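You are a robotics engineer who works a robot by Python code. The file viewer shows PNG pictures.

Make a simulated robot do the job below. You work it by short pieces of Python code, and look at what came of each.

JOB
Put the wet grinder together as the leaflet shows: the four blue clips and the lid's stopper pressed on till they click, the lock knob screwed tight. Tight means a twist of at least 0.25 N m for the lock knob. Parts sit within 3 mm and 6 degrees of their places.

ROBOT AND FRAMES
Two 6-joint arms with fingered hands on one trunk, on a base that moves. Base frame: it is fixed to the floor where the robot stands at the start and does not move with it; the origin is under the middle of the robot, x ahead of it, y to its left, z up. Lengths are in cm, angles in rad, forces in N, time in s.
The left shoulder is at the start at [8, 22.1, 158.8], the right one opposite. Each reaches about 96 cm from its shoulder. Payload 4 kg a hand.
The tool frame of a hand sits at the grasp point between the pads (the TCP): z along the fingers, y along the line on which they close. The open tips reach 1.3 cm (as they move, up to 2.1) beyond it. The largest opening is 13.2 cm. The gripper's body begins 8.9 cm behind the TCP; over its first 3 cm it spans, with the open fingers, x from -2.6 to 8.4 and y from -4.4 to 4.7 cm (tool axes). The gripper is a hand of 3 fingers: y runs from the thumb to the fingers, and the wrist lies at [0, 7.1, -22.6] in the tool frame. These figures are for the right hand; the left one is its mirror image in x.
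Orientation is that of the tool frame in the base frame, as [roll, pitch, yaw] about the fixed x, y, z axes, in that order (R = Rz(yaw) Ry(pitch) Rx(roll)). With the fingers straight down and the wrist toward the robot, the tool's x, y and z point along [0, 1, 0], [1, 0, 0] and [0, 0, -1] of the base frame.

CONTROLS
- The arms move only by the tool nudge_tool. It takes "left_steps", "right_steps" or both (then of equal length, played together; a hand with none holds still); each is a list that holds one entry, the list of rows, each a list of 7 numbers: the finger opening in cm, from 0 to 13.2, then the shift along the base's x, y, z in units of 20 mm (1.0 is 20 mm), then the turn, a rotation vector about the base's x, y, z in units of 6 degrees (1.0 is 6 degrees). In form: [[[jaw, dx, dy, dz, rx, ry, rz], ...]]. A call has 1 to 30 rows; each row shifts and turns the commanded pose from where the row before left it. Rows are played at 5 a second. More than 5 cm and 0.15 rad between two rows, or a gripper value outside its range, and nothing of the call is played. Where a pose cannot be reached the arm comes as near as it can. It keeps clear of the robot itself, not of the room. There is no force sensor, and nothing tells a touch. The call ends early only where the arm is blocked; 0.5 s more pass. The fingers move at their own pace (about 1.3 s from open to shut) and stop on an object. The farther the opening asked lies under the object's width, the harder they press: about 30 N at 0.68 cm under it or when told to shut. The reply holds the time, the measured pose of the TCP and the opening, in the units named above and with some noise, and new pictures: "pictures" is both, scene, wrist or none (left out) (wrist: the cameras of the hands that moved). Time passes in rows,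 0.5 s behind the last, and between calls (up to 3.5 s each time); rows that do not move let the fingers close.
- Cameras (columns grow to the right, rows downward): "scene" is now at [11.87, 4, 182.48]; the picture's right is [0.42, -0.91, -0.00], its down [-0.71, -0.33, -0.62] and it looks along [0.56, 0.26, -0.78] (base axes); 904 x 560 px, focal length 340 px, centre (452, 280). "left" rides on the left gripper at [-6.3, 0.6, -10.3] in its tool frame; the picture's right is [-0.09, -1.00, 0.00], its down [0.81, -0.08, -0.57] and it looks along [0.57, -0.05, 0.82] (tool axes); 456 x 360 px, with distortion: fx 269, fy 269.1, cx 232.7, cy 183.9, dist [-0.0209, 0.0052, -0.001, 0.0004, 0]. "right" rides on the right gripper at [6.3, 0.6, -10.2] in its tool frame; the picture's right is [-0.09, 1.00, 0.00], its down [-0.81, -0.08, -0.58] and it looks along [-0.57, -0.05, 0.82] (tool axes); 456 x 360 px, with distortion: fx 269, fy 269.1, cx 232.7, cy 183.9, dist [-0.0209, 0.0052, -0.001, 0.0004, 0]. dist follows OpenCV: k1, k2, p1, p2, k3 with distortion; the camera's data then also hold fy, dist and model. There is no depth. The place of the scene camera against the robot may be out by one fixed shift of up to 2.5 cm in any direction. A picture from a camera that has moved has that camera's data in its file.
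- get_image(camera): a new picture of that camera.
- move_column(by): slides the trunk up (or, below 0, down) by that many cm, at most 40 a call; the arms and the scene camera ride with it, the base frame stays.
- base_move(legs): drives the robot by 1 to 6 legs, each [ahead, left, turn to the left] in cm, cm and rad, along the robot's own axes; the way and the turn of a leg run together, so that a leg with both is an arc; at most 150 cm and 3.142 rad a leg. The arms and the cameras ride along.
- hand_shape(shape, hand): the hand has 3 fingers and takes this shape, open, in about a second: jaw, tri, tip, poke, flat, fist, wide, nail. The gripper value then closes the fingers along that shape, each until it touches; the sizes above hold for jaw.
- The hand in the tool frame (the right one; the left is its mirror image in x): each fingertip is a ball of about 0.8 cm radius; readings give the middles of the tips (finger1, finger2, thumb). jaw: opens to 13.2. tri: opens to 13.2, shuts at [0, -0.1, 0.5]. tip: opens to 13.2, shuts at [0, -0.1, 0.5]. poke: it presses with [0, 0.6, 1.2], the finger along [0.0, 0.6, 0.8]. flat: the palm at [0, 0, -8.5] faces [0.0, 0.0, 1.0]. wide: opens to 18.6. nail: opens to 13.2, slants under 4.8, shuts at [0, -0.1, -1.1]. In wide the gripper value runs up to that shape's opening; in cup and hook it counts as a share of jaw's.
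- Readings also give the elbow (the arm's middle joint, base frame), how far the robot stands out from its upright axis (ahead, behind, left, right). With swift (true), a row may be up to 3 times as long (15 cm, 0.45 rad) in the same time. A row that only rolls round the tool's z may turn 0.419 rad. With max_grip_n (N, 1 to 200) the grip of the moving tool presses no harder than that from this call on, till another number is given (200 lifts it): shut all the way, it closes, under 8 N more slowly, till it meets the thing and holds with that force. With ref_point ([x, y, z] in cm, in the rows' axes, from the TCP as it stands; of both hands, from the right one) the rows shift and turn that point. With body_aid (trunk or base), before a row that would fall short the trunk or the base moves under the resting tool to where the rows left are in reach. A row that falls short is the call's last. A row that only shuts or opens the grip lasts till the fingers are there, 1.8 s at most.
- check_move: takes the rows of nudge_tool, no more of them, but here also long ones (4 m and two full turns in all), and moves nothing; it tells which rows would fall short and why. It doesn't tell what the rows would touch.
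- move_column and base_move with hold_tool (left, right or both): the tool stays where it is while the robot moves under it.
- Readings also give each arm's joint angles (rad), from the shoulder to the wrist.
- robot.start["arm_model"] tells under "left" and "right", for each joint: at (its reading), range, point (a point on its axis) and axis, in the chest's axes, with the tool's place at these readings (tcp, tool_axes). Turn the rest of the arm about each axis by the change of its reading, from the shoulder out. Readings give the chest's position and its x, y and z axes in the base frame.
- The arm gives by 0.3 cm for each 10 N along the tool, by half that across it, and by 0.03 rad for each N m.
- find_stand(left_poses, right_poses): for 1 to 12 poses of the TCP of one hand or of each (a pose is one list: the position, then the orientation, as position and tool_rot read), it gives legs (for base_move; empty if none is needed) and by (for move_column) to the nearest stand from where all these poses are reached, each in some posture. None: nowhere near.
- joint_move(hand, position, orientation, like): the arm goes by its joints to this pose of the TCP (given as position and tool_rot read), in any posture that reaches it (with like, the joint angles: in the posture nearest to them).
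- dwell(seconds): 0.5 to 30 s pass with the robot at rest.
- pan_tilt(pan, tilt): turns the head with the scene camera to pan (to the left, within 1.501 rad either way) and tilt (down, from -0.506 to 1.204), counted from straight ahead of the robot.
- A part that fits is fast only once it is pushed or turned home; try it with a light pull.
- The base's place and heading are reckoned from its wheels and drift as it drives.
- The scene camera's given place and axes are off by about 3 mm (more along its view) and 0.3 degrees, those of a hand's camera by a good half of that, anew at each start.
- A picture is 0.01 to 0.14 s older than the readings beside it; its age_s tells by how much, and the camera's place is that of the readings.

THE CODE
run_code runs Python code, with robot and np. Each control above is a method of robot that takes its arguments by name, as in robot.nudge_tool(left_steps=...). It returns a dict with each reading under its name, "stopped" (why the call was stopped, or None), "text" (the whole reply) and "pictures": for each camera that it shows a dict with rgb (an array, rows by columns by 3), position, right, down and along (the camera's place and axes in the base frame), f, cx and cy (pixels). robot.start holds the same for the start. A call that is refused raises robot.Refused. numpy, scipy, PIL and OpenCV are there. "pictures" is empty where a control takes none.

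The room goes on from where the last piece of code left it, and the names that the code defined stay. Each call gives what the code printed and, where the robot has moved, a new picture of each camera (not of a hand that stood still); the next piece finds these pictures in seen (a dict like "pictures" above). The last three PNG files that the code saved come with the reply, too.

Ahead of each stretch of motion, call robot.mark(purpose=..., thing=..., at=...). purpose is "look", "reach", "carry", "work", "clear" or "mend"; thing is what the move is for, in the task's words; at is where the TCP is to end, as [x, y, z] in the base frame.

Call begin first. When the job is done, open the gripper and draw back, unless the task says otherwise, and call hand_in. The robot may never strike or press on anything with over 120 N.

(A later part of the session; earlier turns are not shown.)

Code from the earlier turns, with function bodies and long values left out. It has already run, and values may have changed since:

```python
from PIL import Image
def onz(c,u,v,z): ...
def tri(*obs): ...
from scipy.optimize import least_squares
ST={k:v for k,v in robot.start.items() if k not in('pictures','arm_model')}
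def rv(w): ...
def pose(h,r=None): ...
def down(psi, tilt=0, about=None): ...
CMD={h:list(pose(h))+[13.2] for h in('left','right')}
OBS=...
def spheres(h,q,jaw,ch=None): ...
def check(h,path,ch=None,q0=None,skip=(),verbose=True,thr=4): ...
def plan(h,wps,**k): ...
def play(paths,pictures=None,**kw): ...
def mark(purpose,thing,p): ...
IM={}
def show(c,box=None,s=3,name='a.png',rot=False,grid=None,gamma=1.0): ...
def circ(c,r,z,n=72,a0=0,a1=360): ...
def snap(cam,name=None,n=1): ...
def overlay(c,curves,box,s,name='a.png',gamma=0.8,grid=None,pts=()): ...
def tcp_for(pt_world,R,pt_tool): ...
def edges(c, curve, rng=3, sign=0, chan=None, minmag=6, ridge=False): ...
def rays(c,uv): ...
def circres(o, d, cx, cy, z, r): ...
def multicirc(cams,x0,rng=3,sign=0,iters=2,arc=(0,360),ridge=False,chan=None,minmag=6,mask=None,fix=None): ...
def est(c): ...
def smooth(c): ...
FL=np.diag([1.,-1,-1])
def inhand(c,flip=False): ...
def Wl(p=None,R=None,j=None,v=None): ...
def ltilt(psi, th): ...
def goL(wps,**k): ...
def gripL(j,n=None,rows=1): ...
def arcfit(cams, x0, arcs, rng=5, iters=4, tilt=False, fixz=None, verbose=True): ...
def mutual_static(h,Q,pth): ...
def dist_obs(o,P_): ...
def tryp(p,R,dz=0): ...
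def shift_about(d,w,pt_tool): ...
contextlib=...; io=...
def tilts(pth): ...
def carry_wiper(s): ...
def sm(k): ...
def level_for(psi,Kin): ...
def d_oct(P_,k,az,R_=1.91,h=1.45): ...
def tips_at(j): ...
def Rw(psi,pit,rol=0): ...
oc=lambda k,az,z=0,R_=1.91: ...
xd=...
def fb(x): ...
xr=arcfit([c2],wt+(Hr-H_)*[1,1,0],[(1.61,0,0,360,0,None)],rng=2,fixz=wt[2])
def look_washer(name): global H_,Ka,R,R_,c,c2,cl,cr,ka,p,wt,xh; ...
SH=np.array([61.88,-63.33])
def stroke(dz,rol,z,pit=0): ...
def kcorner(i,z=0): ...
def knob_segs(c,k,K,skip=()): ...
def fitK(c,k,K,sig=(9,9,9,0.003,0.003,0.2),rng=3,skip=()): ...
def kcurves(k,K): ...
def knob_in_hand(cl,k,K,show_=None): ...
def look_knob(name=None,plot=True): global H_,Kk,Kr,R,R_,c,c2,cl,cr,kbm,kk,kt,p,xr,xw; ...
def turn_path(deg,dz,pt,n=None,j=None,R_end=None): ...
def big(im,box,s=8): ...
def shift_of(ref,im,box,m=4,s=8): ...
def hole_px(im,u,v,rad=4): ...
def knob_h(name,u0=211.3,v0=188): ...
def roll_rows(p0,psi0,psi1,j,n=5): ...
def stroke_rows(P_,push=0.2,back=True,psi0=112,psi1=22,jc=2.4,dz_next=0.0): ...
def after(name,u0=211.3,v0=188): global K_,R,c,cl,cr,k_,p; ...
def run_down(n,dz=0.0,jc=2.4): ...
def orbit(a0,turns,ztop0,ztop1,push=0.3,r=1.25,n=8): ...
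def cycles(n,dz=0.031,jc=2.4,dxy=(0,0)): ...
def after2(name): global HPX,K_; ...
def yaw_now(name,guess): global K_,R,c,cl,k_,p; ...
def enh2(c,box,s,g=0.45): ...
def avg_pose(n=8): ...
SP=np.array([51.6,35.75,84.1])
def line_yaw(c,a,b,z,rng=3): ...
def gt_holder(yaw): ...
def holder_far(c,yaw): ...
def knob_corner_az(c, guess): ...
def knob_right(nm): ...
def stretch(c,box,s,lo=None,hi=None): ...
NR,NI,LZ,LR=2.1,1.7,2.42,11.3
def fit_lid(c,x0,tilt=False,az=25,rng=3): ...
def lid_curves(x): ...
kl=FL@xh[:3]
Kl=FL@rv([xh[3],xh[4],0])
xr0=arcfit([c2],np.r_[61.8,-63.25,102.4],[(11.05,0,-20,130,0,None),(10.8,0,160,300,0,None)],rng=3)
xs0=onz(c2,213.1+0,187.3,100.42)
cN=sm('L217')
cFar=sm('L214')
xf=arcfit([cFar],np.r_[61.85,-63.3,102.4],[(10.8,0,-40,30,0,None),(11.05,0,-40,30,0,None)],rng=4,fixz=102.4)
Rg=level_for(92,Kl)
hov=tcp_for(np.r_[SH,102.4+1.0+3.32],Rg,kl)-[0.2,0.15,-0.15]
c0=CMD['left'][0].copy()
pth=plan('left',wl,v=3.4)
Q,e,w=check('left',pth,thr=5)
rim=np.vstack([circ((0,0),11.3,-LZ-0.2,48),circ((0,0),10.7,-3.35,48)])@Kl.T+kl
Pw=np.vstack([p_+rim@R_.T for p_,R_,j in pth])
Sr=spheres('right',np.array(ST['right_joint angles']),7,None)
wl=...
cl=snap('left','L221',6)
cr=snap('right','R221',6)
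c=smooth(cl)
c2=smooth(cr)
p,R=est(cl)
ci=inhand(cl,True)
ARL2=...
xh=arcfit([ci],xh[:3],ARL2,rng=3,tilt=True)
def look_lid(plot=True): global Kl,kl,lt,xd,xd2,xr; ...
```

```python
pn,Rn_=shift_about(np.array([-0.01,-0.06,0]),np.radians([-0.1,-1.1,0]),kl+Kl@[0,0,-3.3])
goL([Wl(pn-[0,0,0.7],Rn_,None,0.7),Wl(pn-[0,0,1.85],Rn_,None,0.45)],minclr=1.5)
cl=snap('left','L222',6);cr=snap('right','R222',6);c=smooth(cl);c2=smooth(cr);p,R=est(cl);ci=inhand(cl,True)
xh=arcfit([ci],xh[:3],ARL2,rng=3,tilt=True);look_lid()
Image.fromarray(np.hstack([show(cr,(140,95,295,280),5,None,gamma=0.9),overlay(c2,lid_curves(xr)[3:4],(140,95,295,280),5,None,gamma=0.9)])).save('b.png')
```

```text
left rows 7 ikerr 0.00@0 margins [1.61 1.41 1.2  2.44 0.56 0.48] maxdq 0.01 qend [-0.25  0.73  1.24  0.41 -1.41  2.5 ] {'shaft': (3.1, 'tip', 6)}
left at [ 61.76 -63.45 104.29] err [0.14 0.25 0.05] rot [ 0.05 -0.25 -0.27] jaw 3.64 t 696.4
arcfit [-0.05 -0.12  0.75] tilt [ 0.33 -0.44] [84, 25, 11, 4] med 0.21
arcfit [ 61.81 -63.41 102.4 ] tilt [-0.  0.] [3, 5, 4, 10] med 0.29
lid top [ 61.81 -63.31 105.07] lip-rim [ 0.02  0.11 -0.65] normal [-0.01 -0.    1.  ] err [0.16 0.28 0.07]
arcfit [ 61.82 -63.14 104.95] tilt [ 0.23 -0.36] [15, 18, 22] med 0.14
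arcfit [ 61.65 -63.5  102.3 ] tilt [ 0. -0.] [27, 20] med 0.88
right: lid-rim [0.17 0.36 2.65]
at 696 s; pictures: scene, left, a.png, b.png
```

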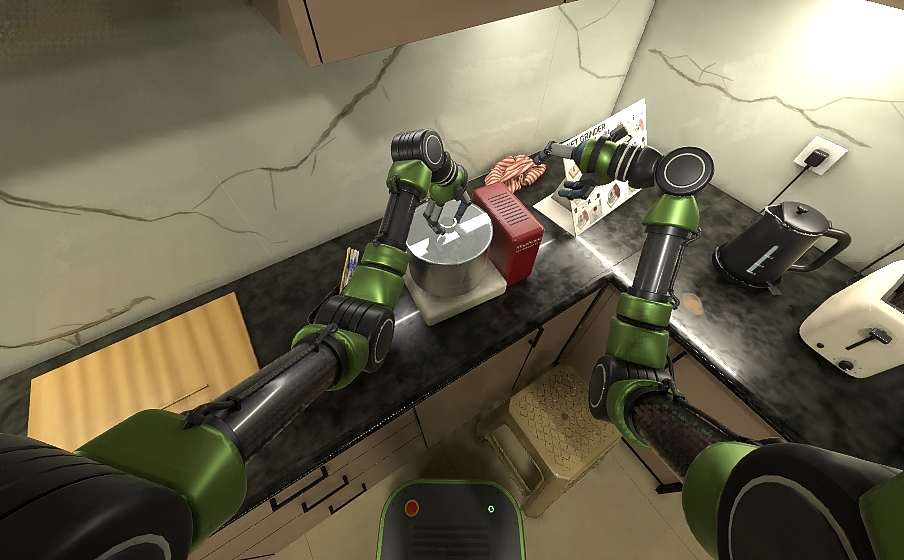

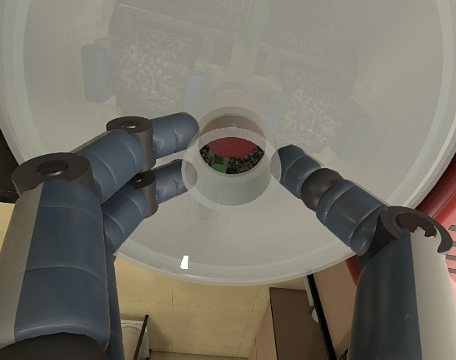

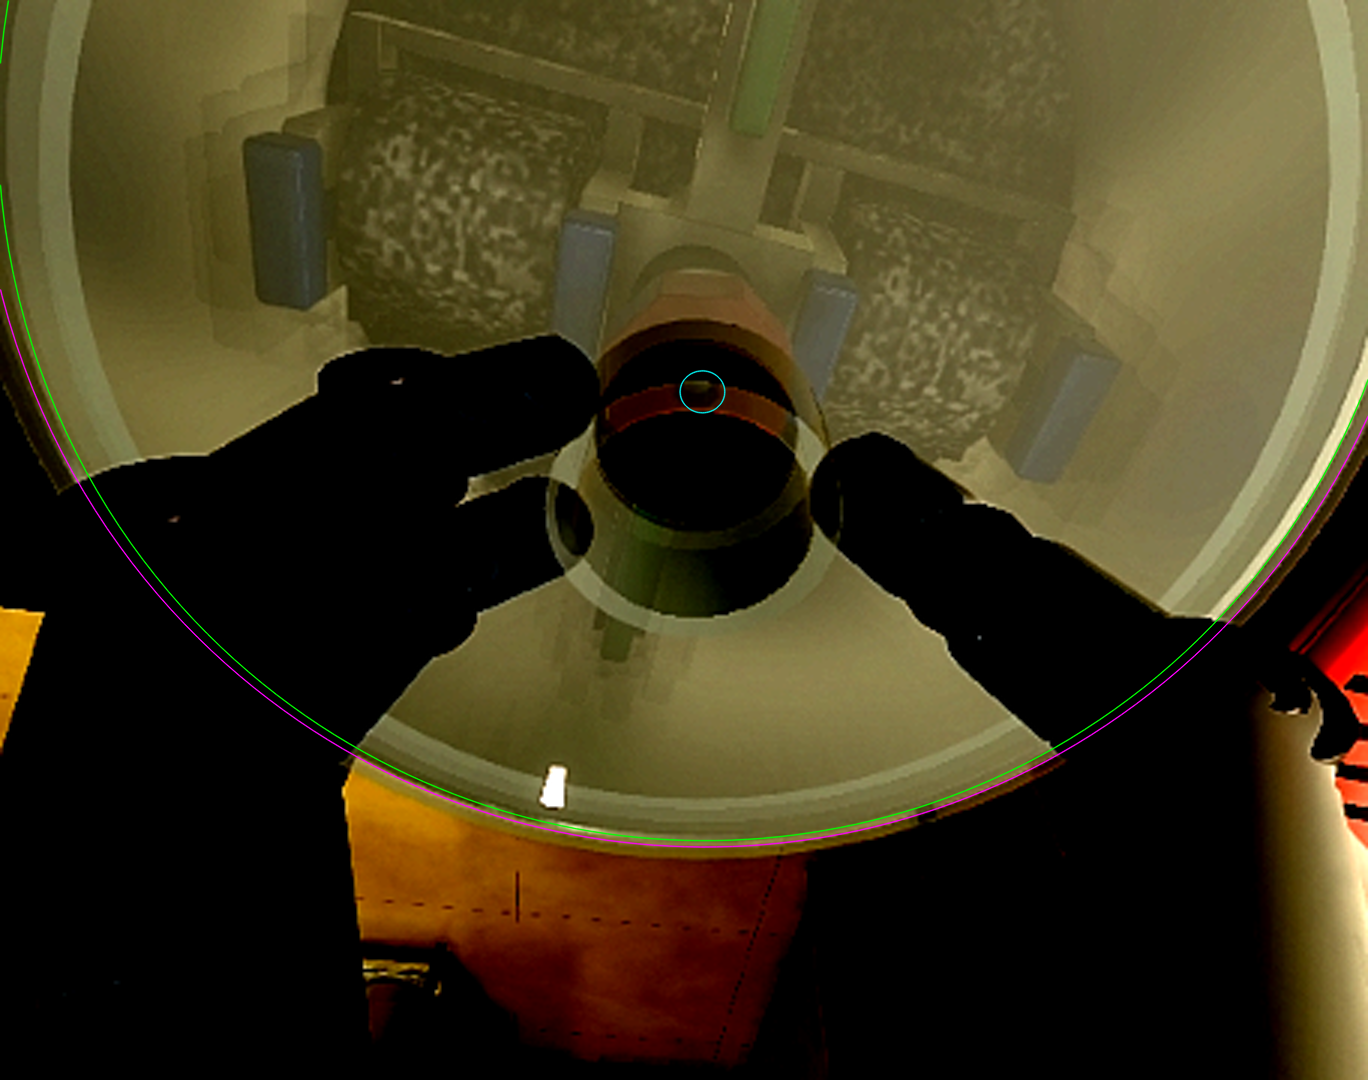

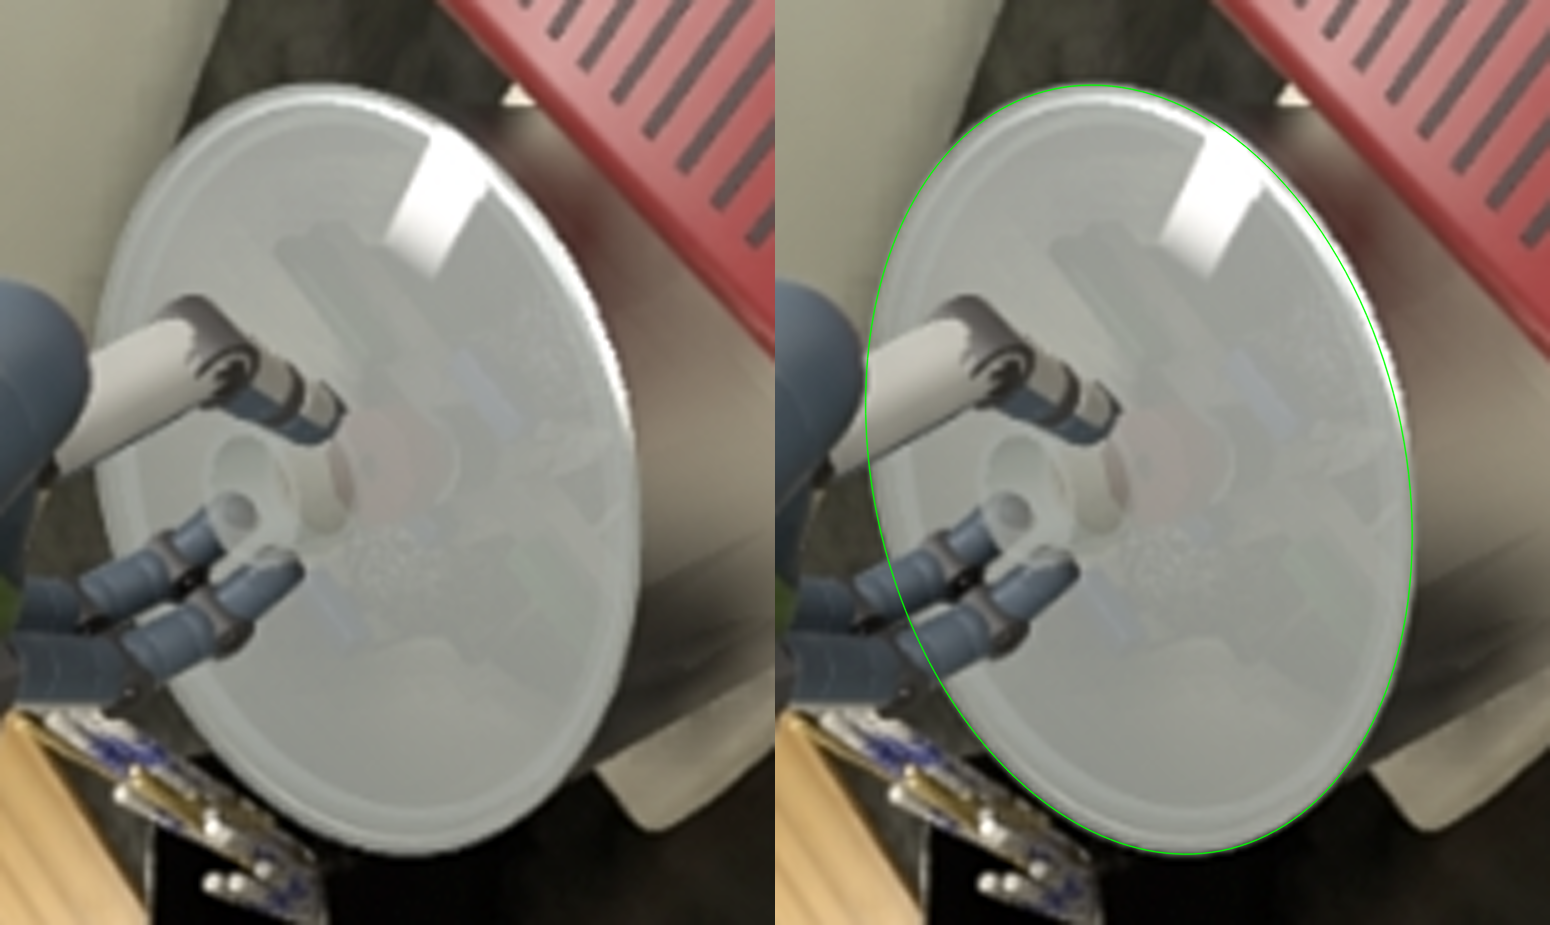

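```python
c0=CMD['left'][0].copy()
mark('work','lid',c0-[0,0,0.1])
goL([Wl(c0-[0,0,0.5],None,None,0.4)],minclr=1.5)
cr=snap('right','R223',6);c2=smooth(cr);xr1=arcfit([c2],xr[:3],[(LR,-LZ,-30,30,0,None),(LR,-LZ-0.25,215,290,0,None),(LR,-LZ,60,160,0,None)],rng=2,tilt=True)
p1,_=pose('left');print('load err',p1-CMD['left'][0])
if (p1-CMD['left'][0])[2]>0.25:
    mark('clear','lid',c0+[0,0,4])
    play({'left':[(c0-[0,0,0.1],CMD['left'][1].copy(),3.0),(c0-[0,0,0.1],CMD['left'][1].copy(),5.5)]})
    cl=snap('left','L224',6);cr=snap('right','R224',6);c=smooth(cl);c2=smooth(cr);p,R=est(cl)
    xr2=arcfit([c2],xr[:3],[(LR,-LZ,-30,30,0,None),(LR,-LZ-0.25,215,290,0,None),(LR,-LZ,60,160,0,None)],rng=2,tilt=True)
    xl=arcfit([c],lt,[(NI,0,0,360,0,None),(NI,-LZ-0.22,130,230,0,None),(LR,-LZ,155,205,0,None),(LR,-LZ,100,115,0,None),(LR,-LZ,248,262,0,None)],rng=3,tilt=True)
    Image.fromarray(np.hstack([show(cl,None,2,None)[:720],show(cr,(140,95,295,275),4,None,gamma=0.9)])).save('a.png')
```

```text
left rows 3 ikerr 0.00@0 margins [1.61 1.43 1.19 2.45 0.6  0.5 ] maxdq 0.01 qend [-0.25  0.73  1.23  0.42 -1.4   2.5 ] {'shaft': (2.6, 'tip', 2)}
left at [ 61.78 -63.52 104.19] err [0.16 0.18 0.45] rot [-0.13 -0.15 -0.22] jaw 3.61 t 697.4
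arcfit [ 61.87 -63.21 104.87] tilt [ 0.31 -0.13] [15, 18, 23] med 0.12
load err [0.16 0.18 0.45]
left at [ 61.8  -63.45 104.11] err [ 0.18  0.25 -0.03] rot [ 0.1  -0.08 -0.1 ] jaw 5.52 t 698.7
arcfit [ 61.97 -63.13 104.91] tilt [ 0.33 -0.12] [15, 18, 23] med 0.11
arcfit [ 61.85 -63.39 104.95] tilt [ 0.23 -0.36] [89, 25, 10, 7] med 0.21
at 699 s; pictures: scene, left, a.png
```

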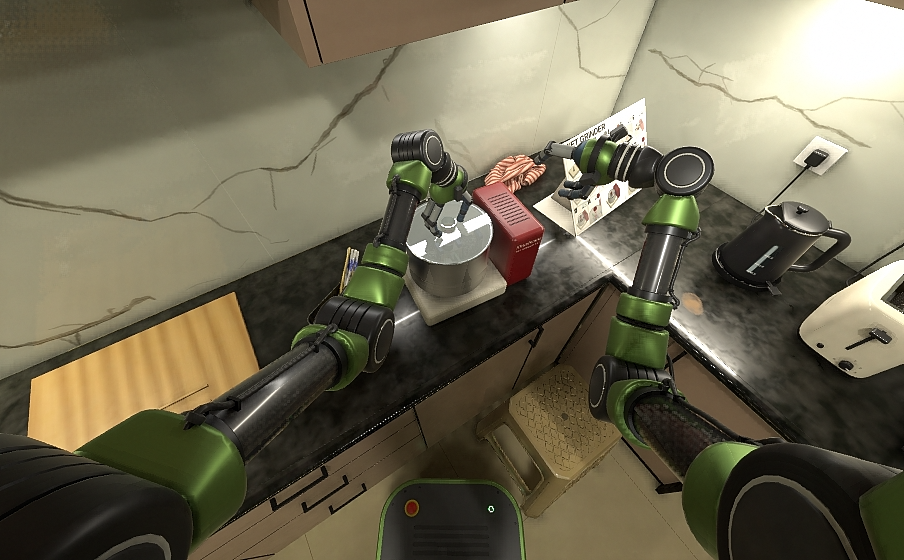

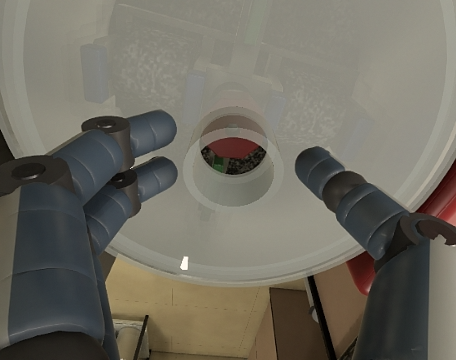

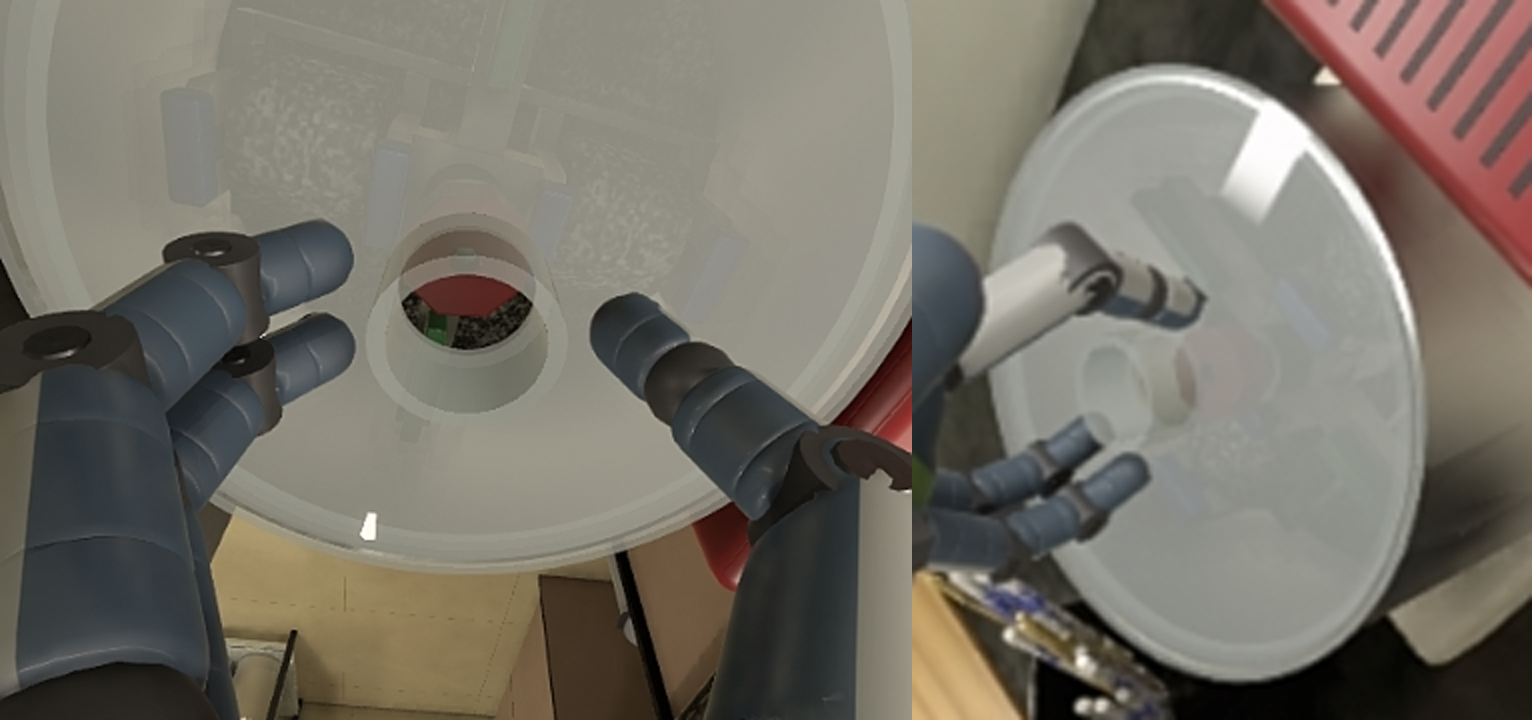

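```python
NK=np.array([61.85,-63.39,104.93]);RCH=(1,-1,0)
c1,c2_,c3,c4=sm('L101'),sm('L102'),sm('L69'),sm('L129')
print(tri((c1,228.5,304.5),(c2_,227,320),(c3,342.5,301),(c4,286,304),(sm('L33'),222.5,286)))
for nm,cc,uv in(('L101',c1,(228.5,304.5)),('L102',c2_,(227,320))):
    for z in(84.0,84.2):
        with contextlib.redirect_stdout(io.StringIO()): x=multicirc([cc],np.r_[onz(cc,*uv,z),2.3],rng=3,iters=3,fix={2:z},chan=(1,0,0),minmag=3)
        az=np.degrees(np.arctan2(*(cc['position']-x[:3])[[1,0]]))
        e1=edges(cc,circ(x,x[3],z-1.3,40,az-70,az-35),4,0,None,3);e2=edges(cc,circ(x,x[3],z-1.3,40,az+35,az+70),4,0,None,3);o,d=rays(cc,np.vstack([e1,e2]))
        h=least_squares(lambda h:circres(o,d,x[0],x[1],z-h[0],x[3]),[1.3],loss='soft_l1',f_scale=0.3).x
        print(nm,x,'head h',h)
x=np.r_[onz(c2_,227,320,84.1),2.3]
with contextlib.redirect_stdout(io.StringIO()): x=multicirc([c2_],x,rng=3,iters=3,fix={2:84.1},chan=(1,0,0),minmag=3)
overlay(c2_,[circ(x,x[3],84.1),circ(x,x[3],82.8),circ(x,1.6,81.55),circ(x,1.6,82.8)],(195,283,260,338),14,'a.png',gamma=0.6)
for psi in(130,150,170,190,210): print(psi,tryp(SP,down(psi)),tryp(SP+[0,0,4],down(psi)))
```

```text
(array([51.75, 34.97, 83.75]), [0.2, 0.11, 0.19, 0.36, 0.84])
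L101 [51.59 34.85 84.    2.18] head h [1.15]
L101 [51.68 34.47 84.2   2.15] head h [1.13]
L102 [51.75 34.64 84.    2.16] head h [1.16]
L102 [51.89 34.17 84.2   2.12] head h [1.14]
130 [([1.7, 0.61, 0.85, 0.64, -1.75, 1.19], 0.17, 0)] [([1.7, 0.59, 1.01, 0.66, -1.85, 1.27], 0.15, 4)]
150 [([1.71, 0.52, 1.01, 0.7, -1.59, 1.49], 0.16, 0)] [([1.71, 0.51, 1.15, 0.7, -1.68, 1.57], 0.16, 0)]
170 [([1.71, 0.43, 1.15, 0.68, -1.4, 1.8], 0.16, 0)] [([1.71, 0.43, 1.27, 0.67, -1.49, 1.87], 0.16, 0)]
190 [([1.69, 0.37, 1.25, 0.58, -1.21, 2.13], 0.18, 0)] [([1.69, 0.36, 1.37, 0.56, -1.31, 2.2], 0.18, 0)]
210 [([1.65, 0.32, 1.32, 0.38, -1.05, 2.52], 0.22, 0)] [([1.65, 0.32, 1.44, 0.36, -1.16, 2.57], 0.22, 0)]
at 699 s; pictures: a.png
```

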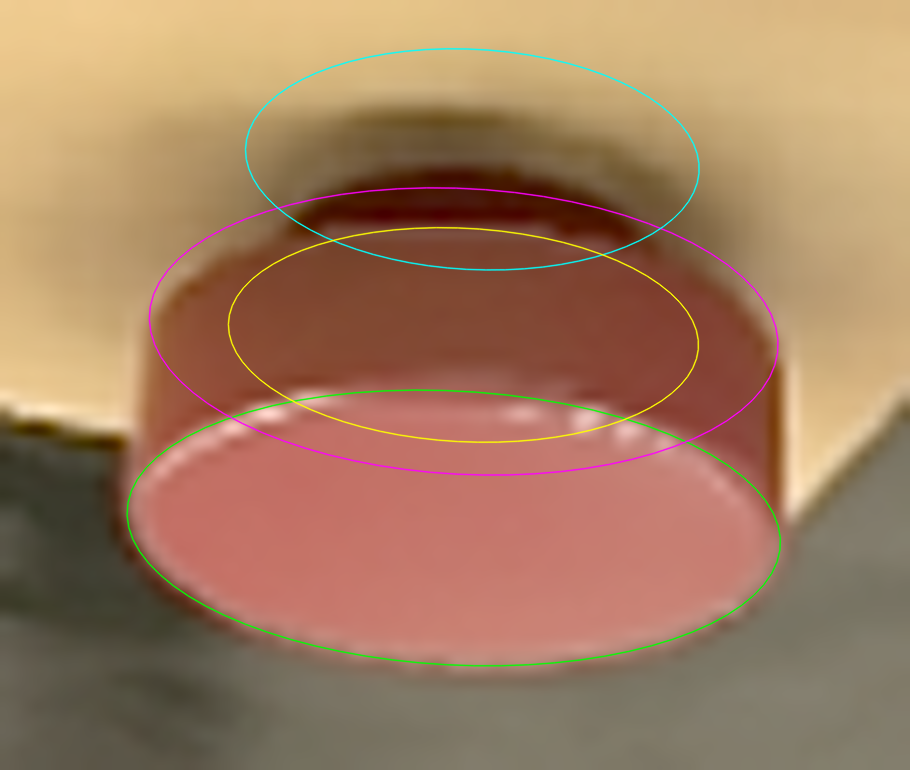

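```python
OBS['lid']=('cyl',np.array([61.85,-63.35]),11.3,102,102.6);OBS['neck']=('cyl',np.array([61.85,-63.35]),2.1,102,104.95)
SP=np.array([51.5,35.7,83.5]);Rs=down(168);hov=SP+[0,0,3.6]-[0.2,0.2,0];c0=CMD['left'][0].copy()
wl=[Wl(c0+[0,0,3.0],None,5.5,2.5),Wl((63,-56,109),ltilt(97,-3),5.5),Wl((66,-42,109),ltilt(106,-5),5.5),Wl((69,-14,108),ltilt(130,-6),5.5),Wl((61,20,98),ltilt(158,-3),5.5),Wl(hov+[1,-2,3.5],Rs,5.5),Wl(hov,Rs,5.5,2.0)]
pth=plan('left',wl);Q,e,w=check('left',pth,thr=5);print(mutual_static('left',Q,pth),len(pth))
if e<0.1 and all(v[0]>1.5 for k,v in w.items() if k not in('neck','lid','shaft','gdrum')):
    mark('reach','red stopper',SP)
    goL(wl,skip=('neck','lid','shaft','gdrum'),minclr=1.5)
    cl=snap('left','L225',5);cr=snap('right','R225',6);c=smooth(cl);p,R=est(cl)
    overlay(c,[circ(SP,2.28,SP[2])],(130,40,340,240),4,'a.png',gamma=0.7,grid=20)
```

```text
left rows 34 ikerr 0.00@30 margins [0.16 1.37 0.48 2.19 0.2  0.43] maxdq 0.12 qend [ 1.71  0.43  1.25  0.68 -1.49  1.83] {'shaft': (3.9, 'tip', 0), 'lid': (0.7, 'tip', 0), 'neck': (0.2, 'tip', 0), 'cabR': (3.3, 'wrist', 5), 'gdrum': (4.9, 'tip', 4), 'cup': (4.5, 'tip', 13), 'counter': (4.9, 'tip', 33)}
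(np.float64(13.4), 'palm', 'tip', 0) 34
left rows 34 ikerr 0.00@30 margins [0.16 1.37 0.48 2.19 0.2  0.43] maxdq 0.12 qend [ 1.71  0.43  1.25  0.68 -1.49  1.83] {'cabR': (3.3, 'wrist', 5)}
left at [51.53 35.82 87.15] err [0.23 0.32 0.05] rot [ 0.04  0.2  -0.12] jaw 5.43 t 707.8
at 708 s; pictures: scene, left, a.png
```

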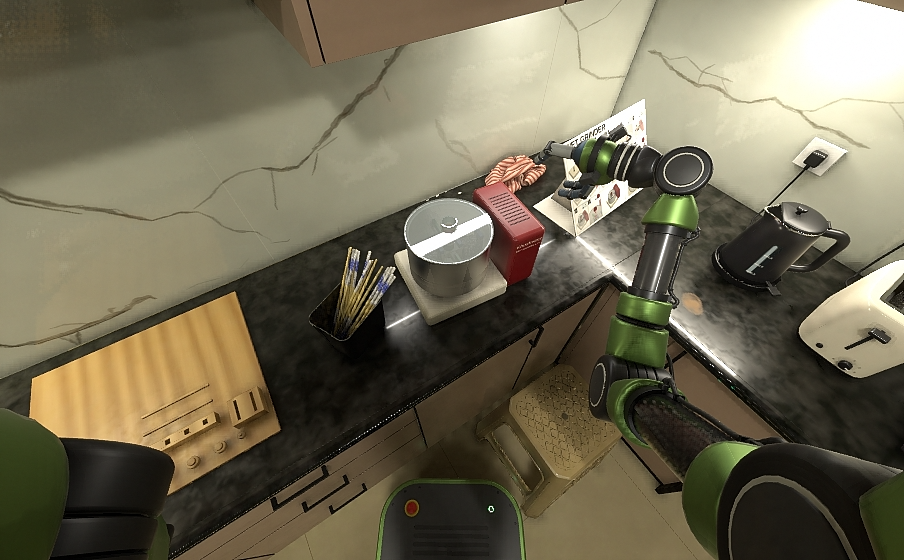

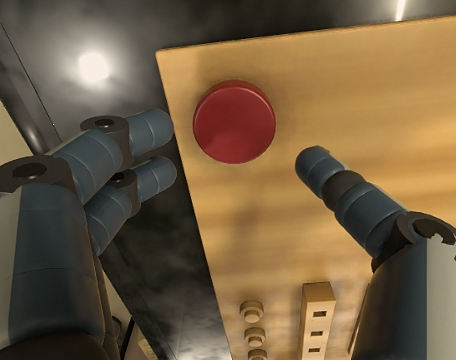

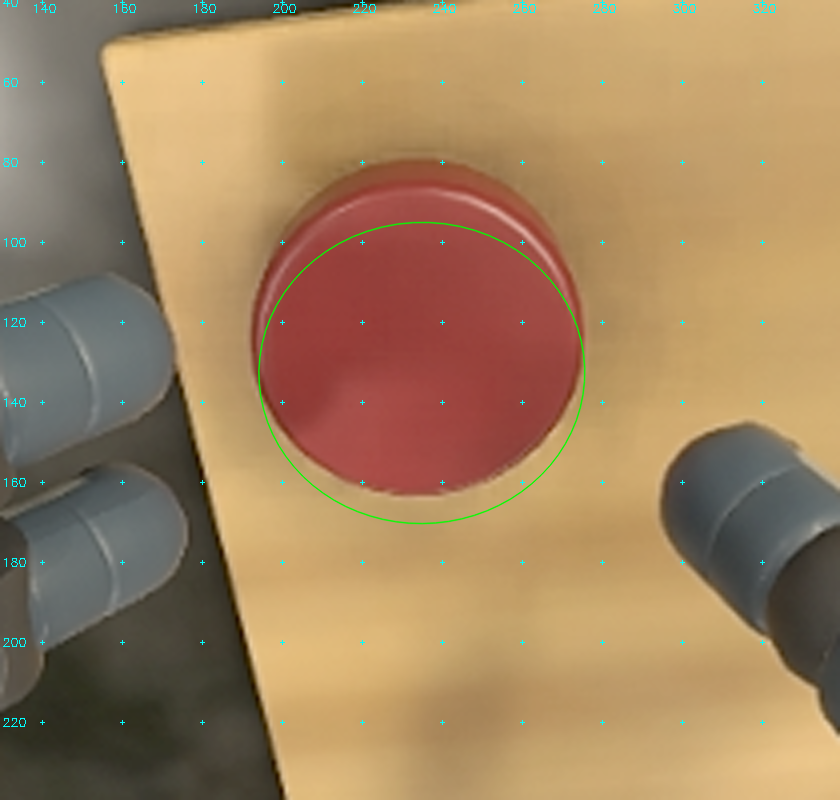

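```python
cS=c
print(tri((cS,233.3,125.5),(c1,228.5,304.5),(c2_,227,320),(c3,342.5,301)))
for z in(83.2,83.4,83.6):
    with contextlib.redirect_stdout(io.StringIO()):
        x=multicirc([cS],np.r_[onz(cS,233.3,125.5,z),2.3],rng=3,iters=3,fix={2:z},chan=(0,1,0),arc=(165,345))
        xs_=[multicirc([cc],np.r_[onz(cc,*uv,z),2.3],rng=3,iters=3,fix={2:z},chan=RCH,minmag=3,arc=(0,180)) for cc,uv in((c1,(228.5,304.5)),(c2_,(227,320)))]
    e=edges(cS,circ(x,x[3],z-1.1,30,35,120),4,0,(0,1,0),4);o,d=rays(cS,e);h=least_squares(lambda h:circres(o,d,x[0],x[1],z-h[0],x[3]),[1.1]).x
    print(z,x,'h',h,xs_)
z=83.35
with contextlib.redirect_stdout(io.StringIO()): x=multicirc([c2_],np.r_[onz(c2_,227,320,z),2.3],rng=3,iters=3,fix={2:z},chan=(1,0,0),minmag=3)
cur=[circ(x,x[3],z),circ(x,x[3],z-1.05),circ(x,1.6,81.55),circ(x,1.6,z-1.05)]
c70=sm('L70')
with contextlib.redirect_stdout(io.StringIO()): x7=multicirc([c70],np.r_[onz(c70,344,327,z),2.3],rng=3,iters=3,fix={2:z,3:x[3]},chan=(1,0,0),minmag=3)
Image.fromarray(np.hstack([overlay(c2_,cur,(195,283,260,338),12,None,gamma=0.6),overlay(c70,[circ(x7,x[3],z),circ(x7,x[3],z-1.05),circ(x7,1.6,81.55),circ(x7,1.6,z-1.05)],(312,290,377,345),12,None,gamma=0.6)])).save('a.png')
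```

```text
(array([51.32, 36.18, 83.25]), [0.16, 0.03, 0.04, 0.1])
83.2 [51.48 36.07 83.2   2.34] h [1.19] [array([51.23, 36.4 , 83.2 ,  2.28]), array([51.18, 36.56, 83.2 ,  2.3 ])]
83.4 [51.49 36.16 83.4   2.3 ] h [1.17] [array([51.32, 36.02, 83.4 ,  2.25]), array([51.32, 36.09, 83.4 ,  2.25])]
83.6 [51.5  36.24 83.6   2.27] h [1.16] [array([51.41, 35.64, 83.6 ,  2.22]), array([51.46, 35.61, 83.6 ,  2.21])]
at 708 s; pictures: a.png
```

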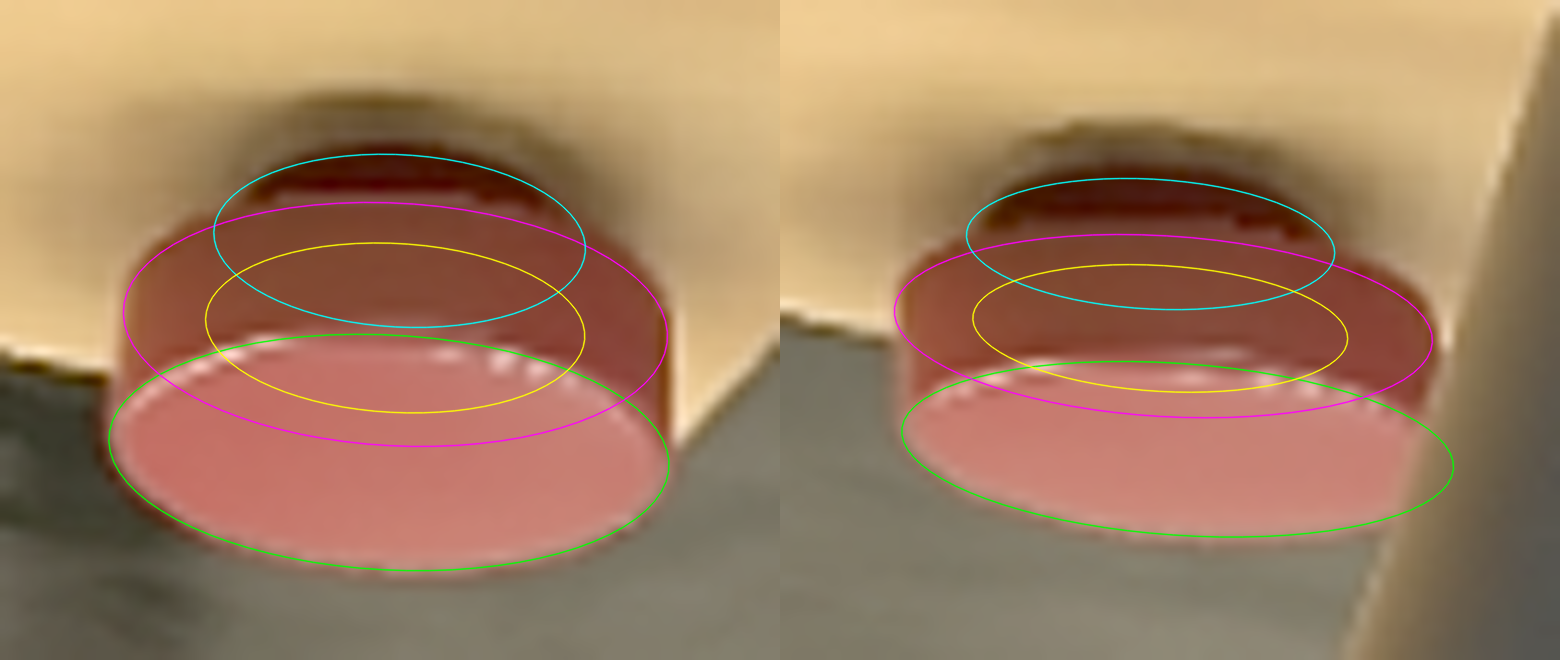

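```python
SR,SHH,SPL=2.3,1.17,0.75;SP=np.array([51.49,36.17,83.42])
d=(SP-p)@R-np.array([-0.06,0.06,-0.13]);c0=CMD['left'][0].copy();tgt=c0+R@d+[0,0,0.05]
goL([Wl(tgt+[0,0,2.2],None,None,1.2),Wl(tgt,None,None,0.9)],minclr=0.3)
cl=snap('left','L226',5);c=smooth(cl);p,R=est(cl);ci=inhand(cl,True)
ARS=[(SR,0,-100,100,0,(0,1,0)),(SR,-SHH,135,225,0,(0,1,0))]
xh=arcfit([ci],FL@((SP-p)@R),ARS,rng=4);print('stopper in tool',FL@xh[:3],cl['tips'])
def st_curves(x): Rt=rv([x[3],x[4],0]);return [circ((0,0),SR,0)@Rt.T+x[:3],circ((0,0),SR,-SHH)@Rt.T+x[:3]]
overlay(ci,st_curves(xh),(150,90,320,230),6,'a.png',gamma=0.7,grid=20);
```

```text
left rows 7 ikerr 0.00@1 margins [0.16 1.58 1.09 2.18 0.52 1.18] maxdq 0.03 qend [ 1.71  0.44  1.12  0.68 -1.4   1.75] {'counter': (1.1, 'tip', 6)}
left at [51.57 35.84 83.49] err [0.18 0.2  0.18] rot [ 0.04  0.2  -0.12] jaw 5.43 t 709.5
arcfit [-0.04 -0.09 -0.04] tilt [ 0. -0.] [49, 22] med 0.13
stopper in tool [-0.04  0.09  0.04] [[-1.15  3.54  0.53]
 [ 1.22  3.56  0.54]
 [-0.02 -3.71  0.47]]
at 709 s; pictures: scene, left, a.png
```

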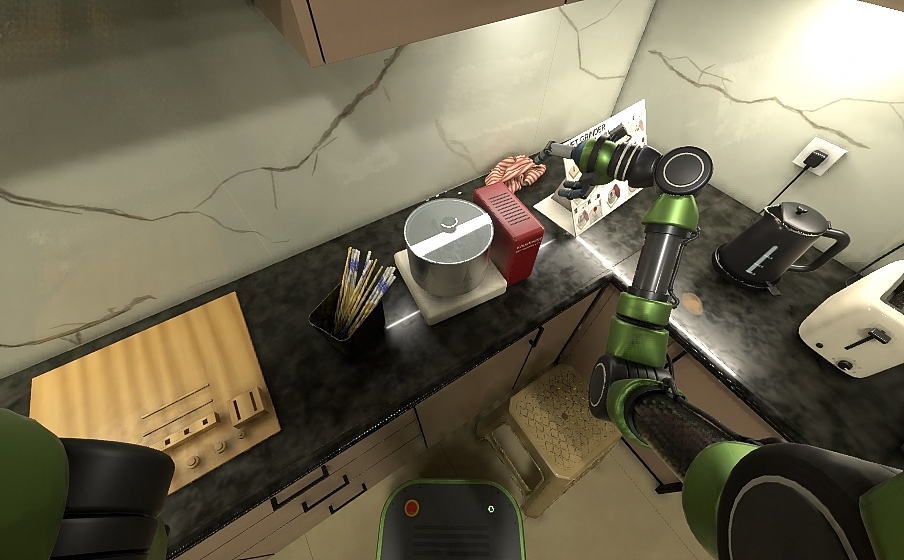

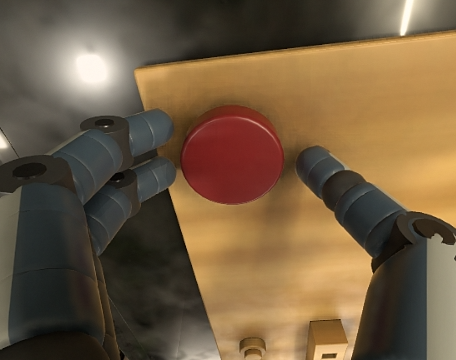

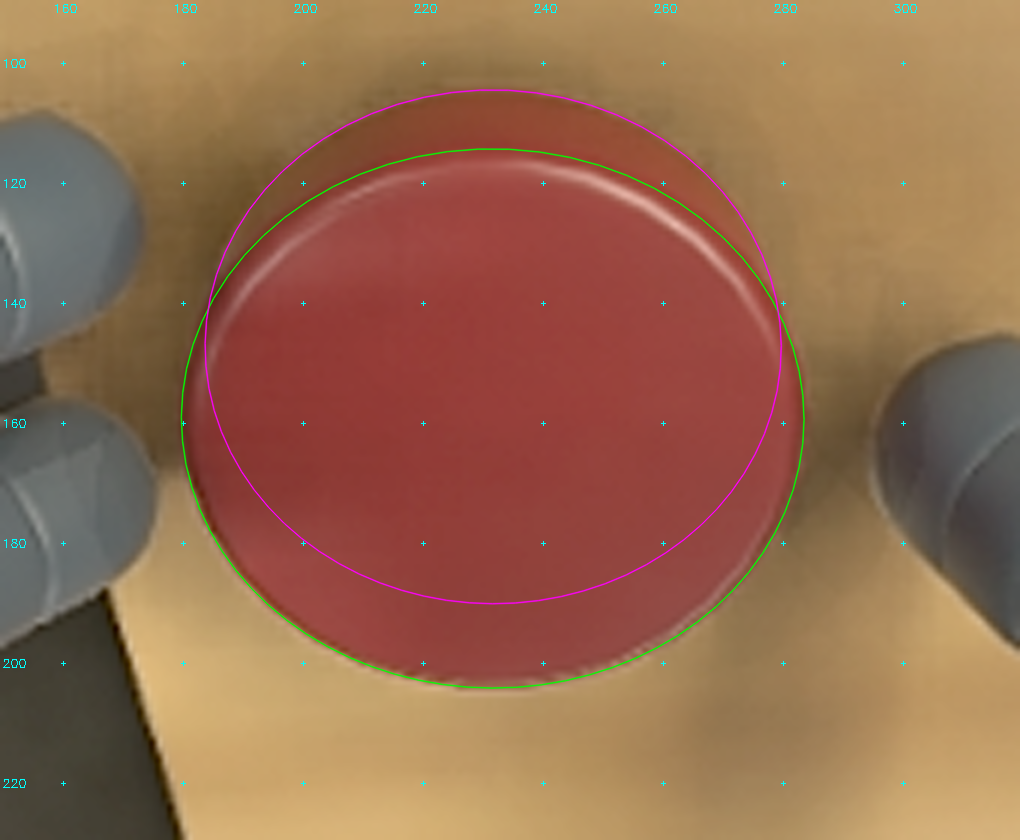

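```python
gripL(3.4,25)
mark('carry','red stopper',NK+[0,0,1.2])
c0=CMD['left'][0].copy()
goL([Wl(c0+[0,0,1.0],None,None,0.9),Wl(c0+[0,0,3.5],None,None,1.6)],minclr=0.3)
cl=snap('left','L227',5);ci=inhand(cl,True);print(cl['tips'])
ARS=[(SR,0,-70,-42,0,RCH),(SR,0,-12,70,0,RCH),(SR,-SHH,140,210,0,(0,1,0)),(SR-0.1,0,125,215,0,None)]
ref=inhand(IM['L226'],True)
ARS=[(SR,0,-15,70,0,(0,1,0)),(SR,0,-85,-60,0,RCH),(SR,0,100,120,0,(0,1,0)),(SR,-SHH,125,215,0,(0,1,0))]
xh=arcfit([ci],xh[:3],ARS,rng=4,tilt=True)
Image.fromarray(np.hstack([overlay(ci,st_curves(xh),(160,90,310,230),5,None,gamma=0.7,grid=20),show(ci,(160,90,310,230),5,None,gamma=0.7)])).save('a.png')
```

```text
grip 3.92 [[-1.17, 2.77, 0.45], [1.2, 2.79, 0.52], [0.04, -2.7, 0.34]] None t 710.6
left rows 6 ikerr 0.00@1 margins [0.16 1.58 1.1  2.18 0.52 1.18] maxdq 0.03 qend [ 1.71  0.43  1.24  0.67 -1.49  1.82] {'counter': (1.3, 'tip', 0)}
left at [51.56 36.02 86.87] err [0.18 0.38 0.06] rot [ 0.16  0.18 -0.12] jaw 3.92 t 712.4
[[-1.17  2.77  0.45]
 [ 1.2   2.79  0.52]
 [ 0.04 -2.7   0.34]]
arcfit [-0.01 -0.15  0.09] tilt [ 0.58 -0.1 ] [21, 8, 5, 22] med 0.13
at 712 s; pictures: scene, left, a.png
```

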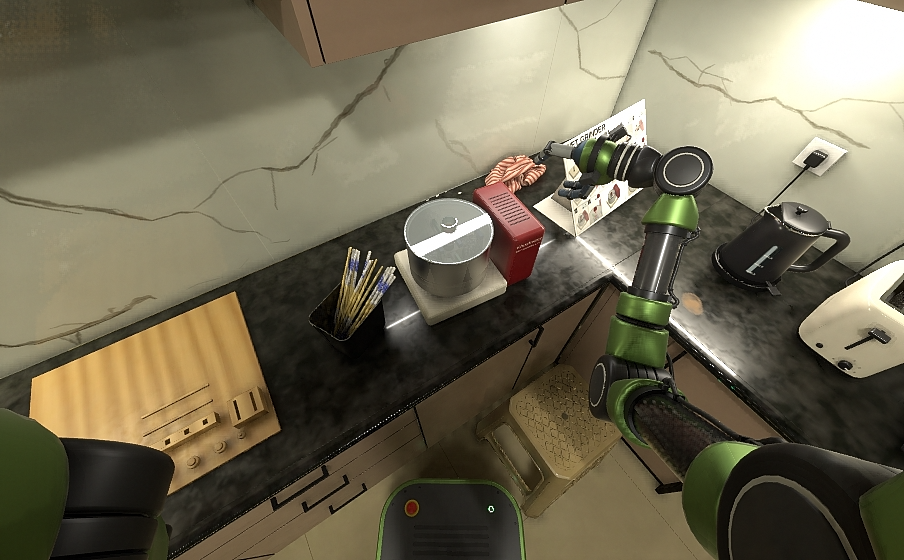

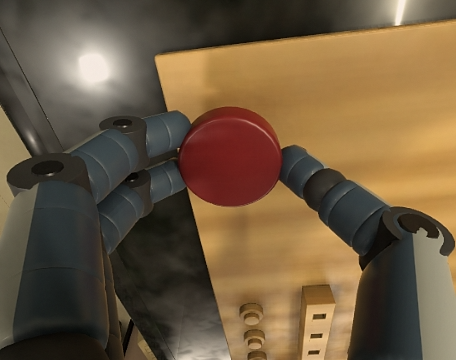

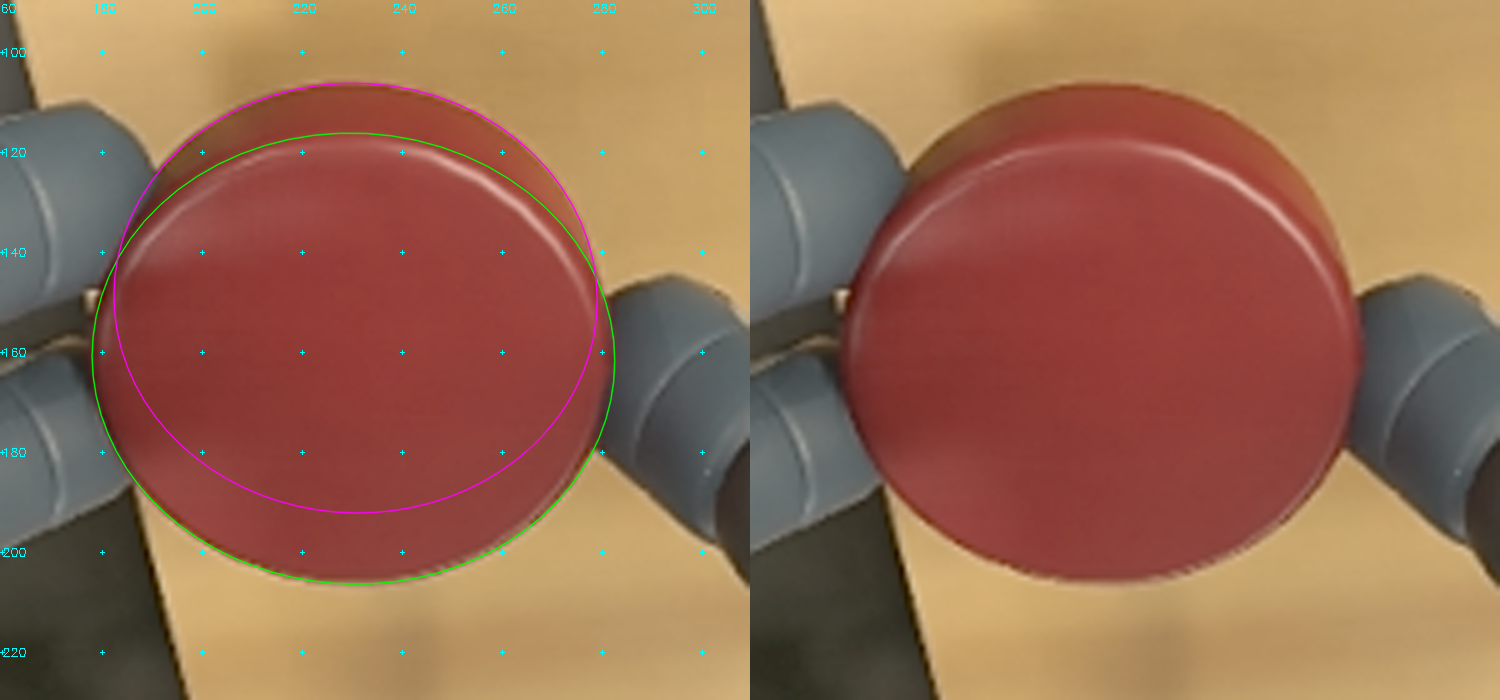

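```python
ks=FL@xh[:3];Ks=FL@rv([xh[3],xh[4],0]);Rg=level_for(92,Ks)
hov=tcp_for(NK+[0,0,1.0+SHH+SPL],Rg,ks)-[0.17,0.22,0];c0=CMD['left'][0].copy()
wl=[Wl(c0+[1.5,-2,4],None),Wl((61,20,98),ltilt(158,-3)),Wl((69,-14,108.5),ltilt(130,-6)),Wl((65,-42,109.3),ltilt(106,-5)),Wl(hov+[0.2,2.5,1.6],Rg),Wl(hov,Rg,None,1.2)]
pth=plan('left',wl);Q,e,w=check('left',pth,thr=5);print(mutual_static('left',Q,pth))
pl=np.vstack([circ((0,0),1.65,-SHH-SPL,12),circ((0,0),SR,-SHH,12)])@Ks.T+ks;Pw=np.vstack([p_+pl@R_.T for p_,R_,j in pth]);cl_={n:round(float(dist_obs(o,Pw).min()),1) for n,o in OBS.items() if dist_obs(o,Pw).min()<6};print(cl_)
assert min(cl_.values())>0.8
goL(wl,minclr=1.2)
cl=snap('left','L228',6);cr=snap('right','R228',6);c=smooth(cl);c2=smooth(cr);p,R=est(cl);ci=inhand(cl,True)
Image.fromarray(np.hstack([show(cl,(160,50,310,230),5,None,gamma=0.9,grid=20),show(cr,(150,160,230,235),12,None,gamma=0.9,grid=10)])).save('a.png')
```

```text
left rows 34 ikerr 0.00@32 margins [0.16 1.38 0.48 2.19 0.19 0.43] maxdq 0.11 qend [-0.26  0.78  1.25  0.41 -1.48  2.54] {'cup': (5.0, 'tip', 19), 'cabR': (2.9, 'wrist', 28), 'neck': (1.5, 'tip', 33), 'lid': (3.8, 'tip', 33)}
(np.float64(12.5), 'palm', 'tip', 33)
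{'counter': 4.7, 'cup': 4.3, 'shaft': 5.9, 'gdrum': 5.0, 'lid': 3.3, 'neck': 1.0}
left rows 34 ikerr 0.00@32 margins [0.16 1.38 0.48 2.19 0.19 0.43] maxdq 0.11 qend [-0.26  0.78  1.25  0.41 -1.48  2.54] {'cabR': (2.9, 'wrist', 28), 'neck': (1.5, 'tip', 33), 'lid': (3.8, 'tip', 33)}
left at [ 61.71 -63.45 107.97] err [0.03 0.31 0.21] rot [-0.15 -0.02  0.02] jaw 3.87 t 721.0
at 721 s; pictures: scene, left, a.png
```

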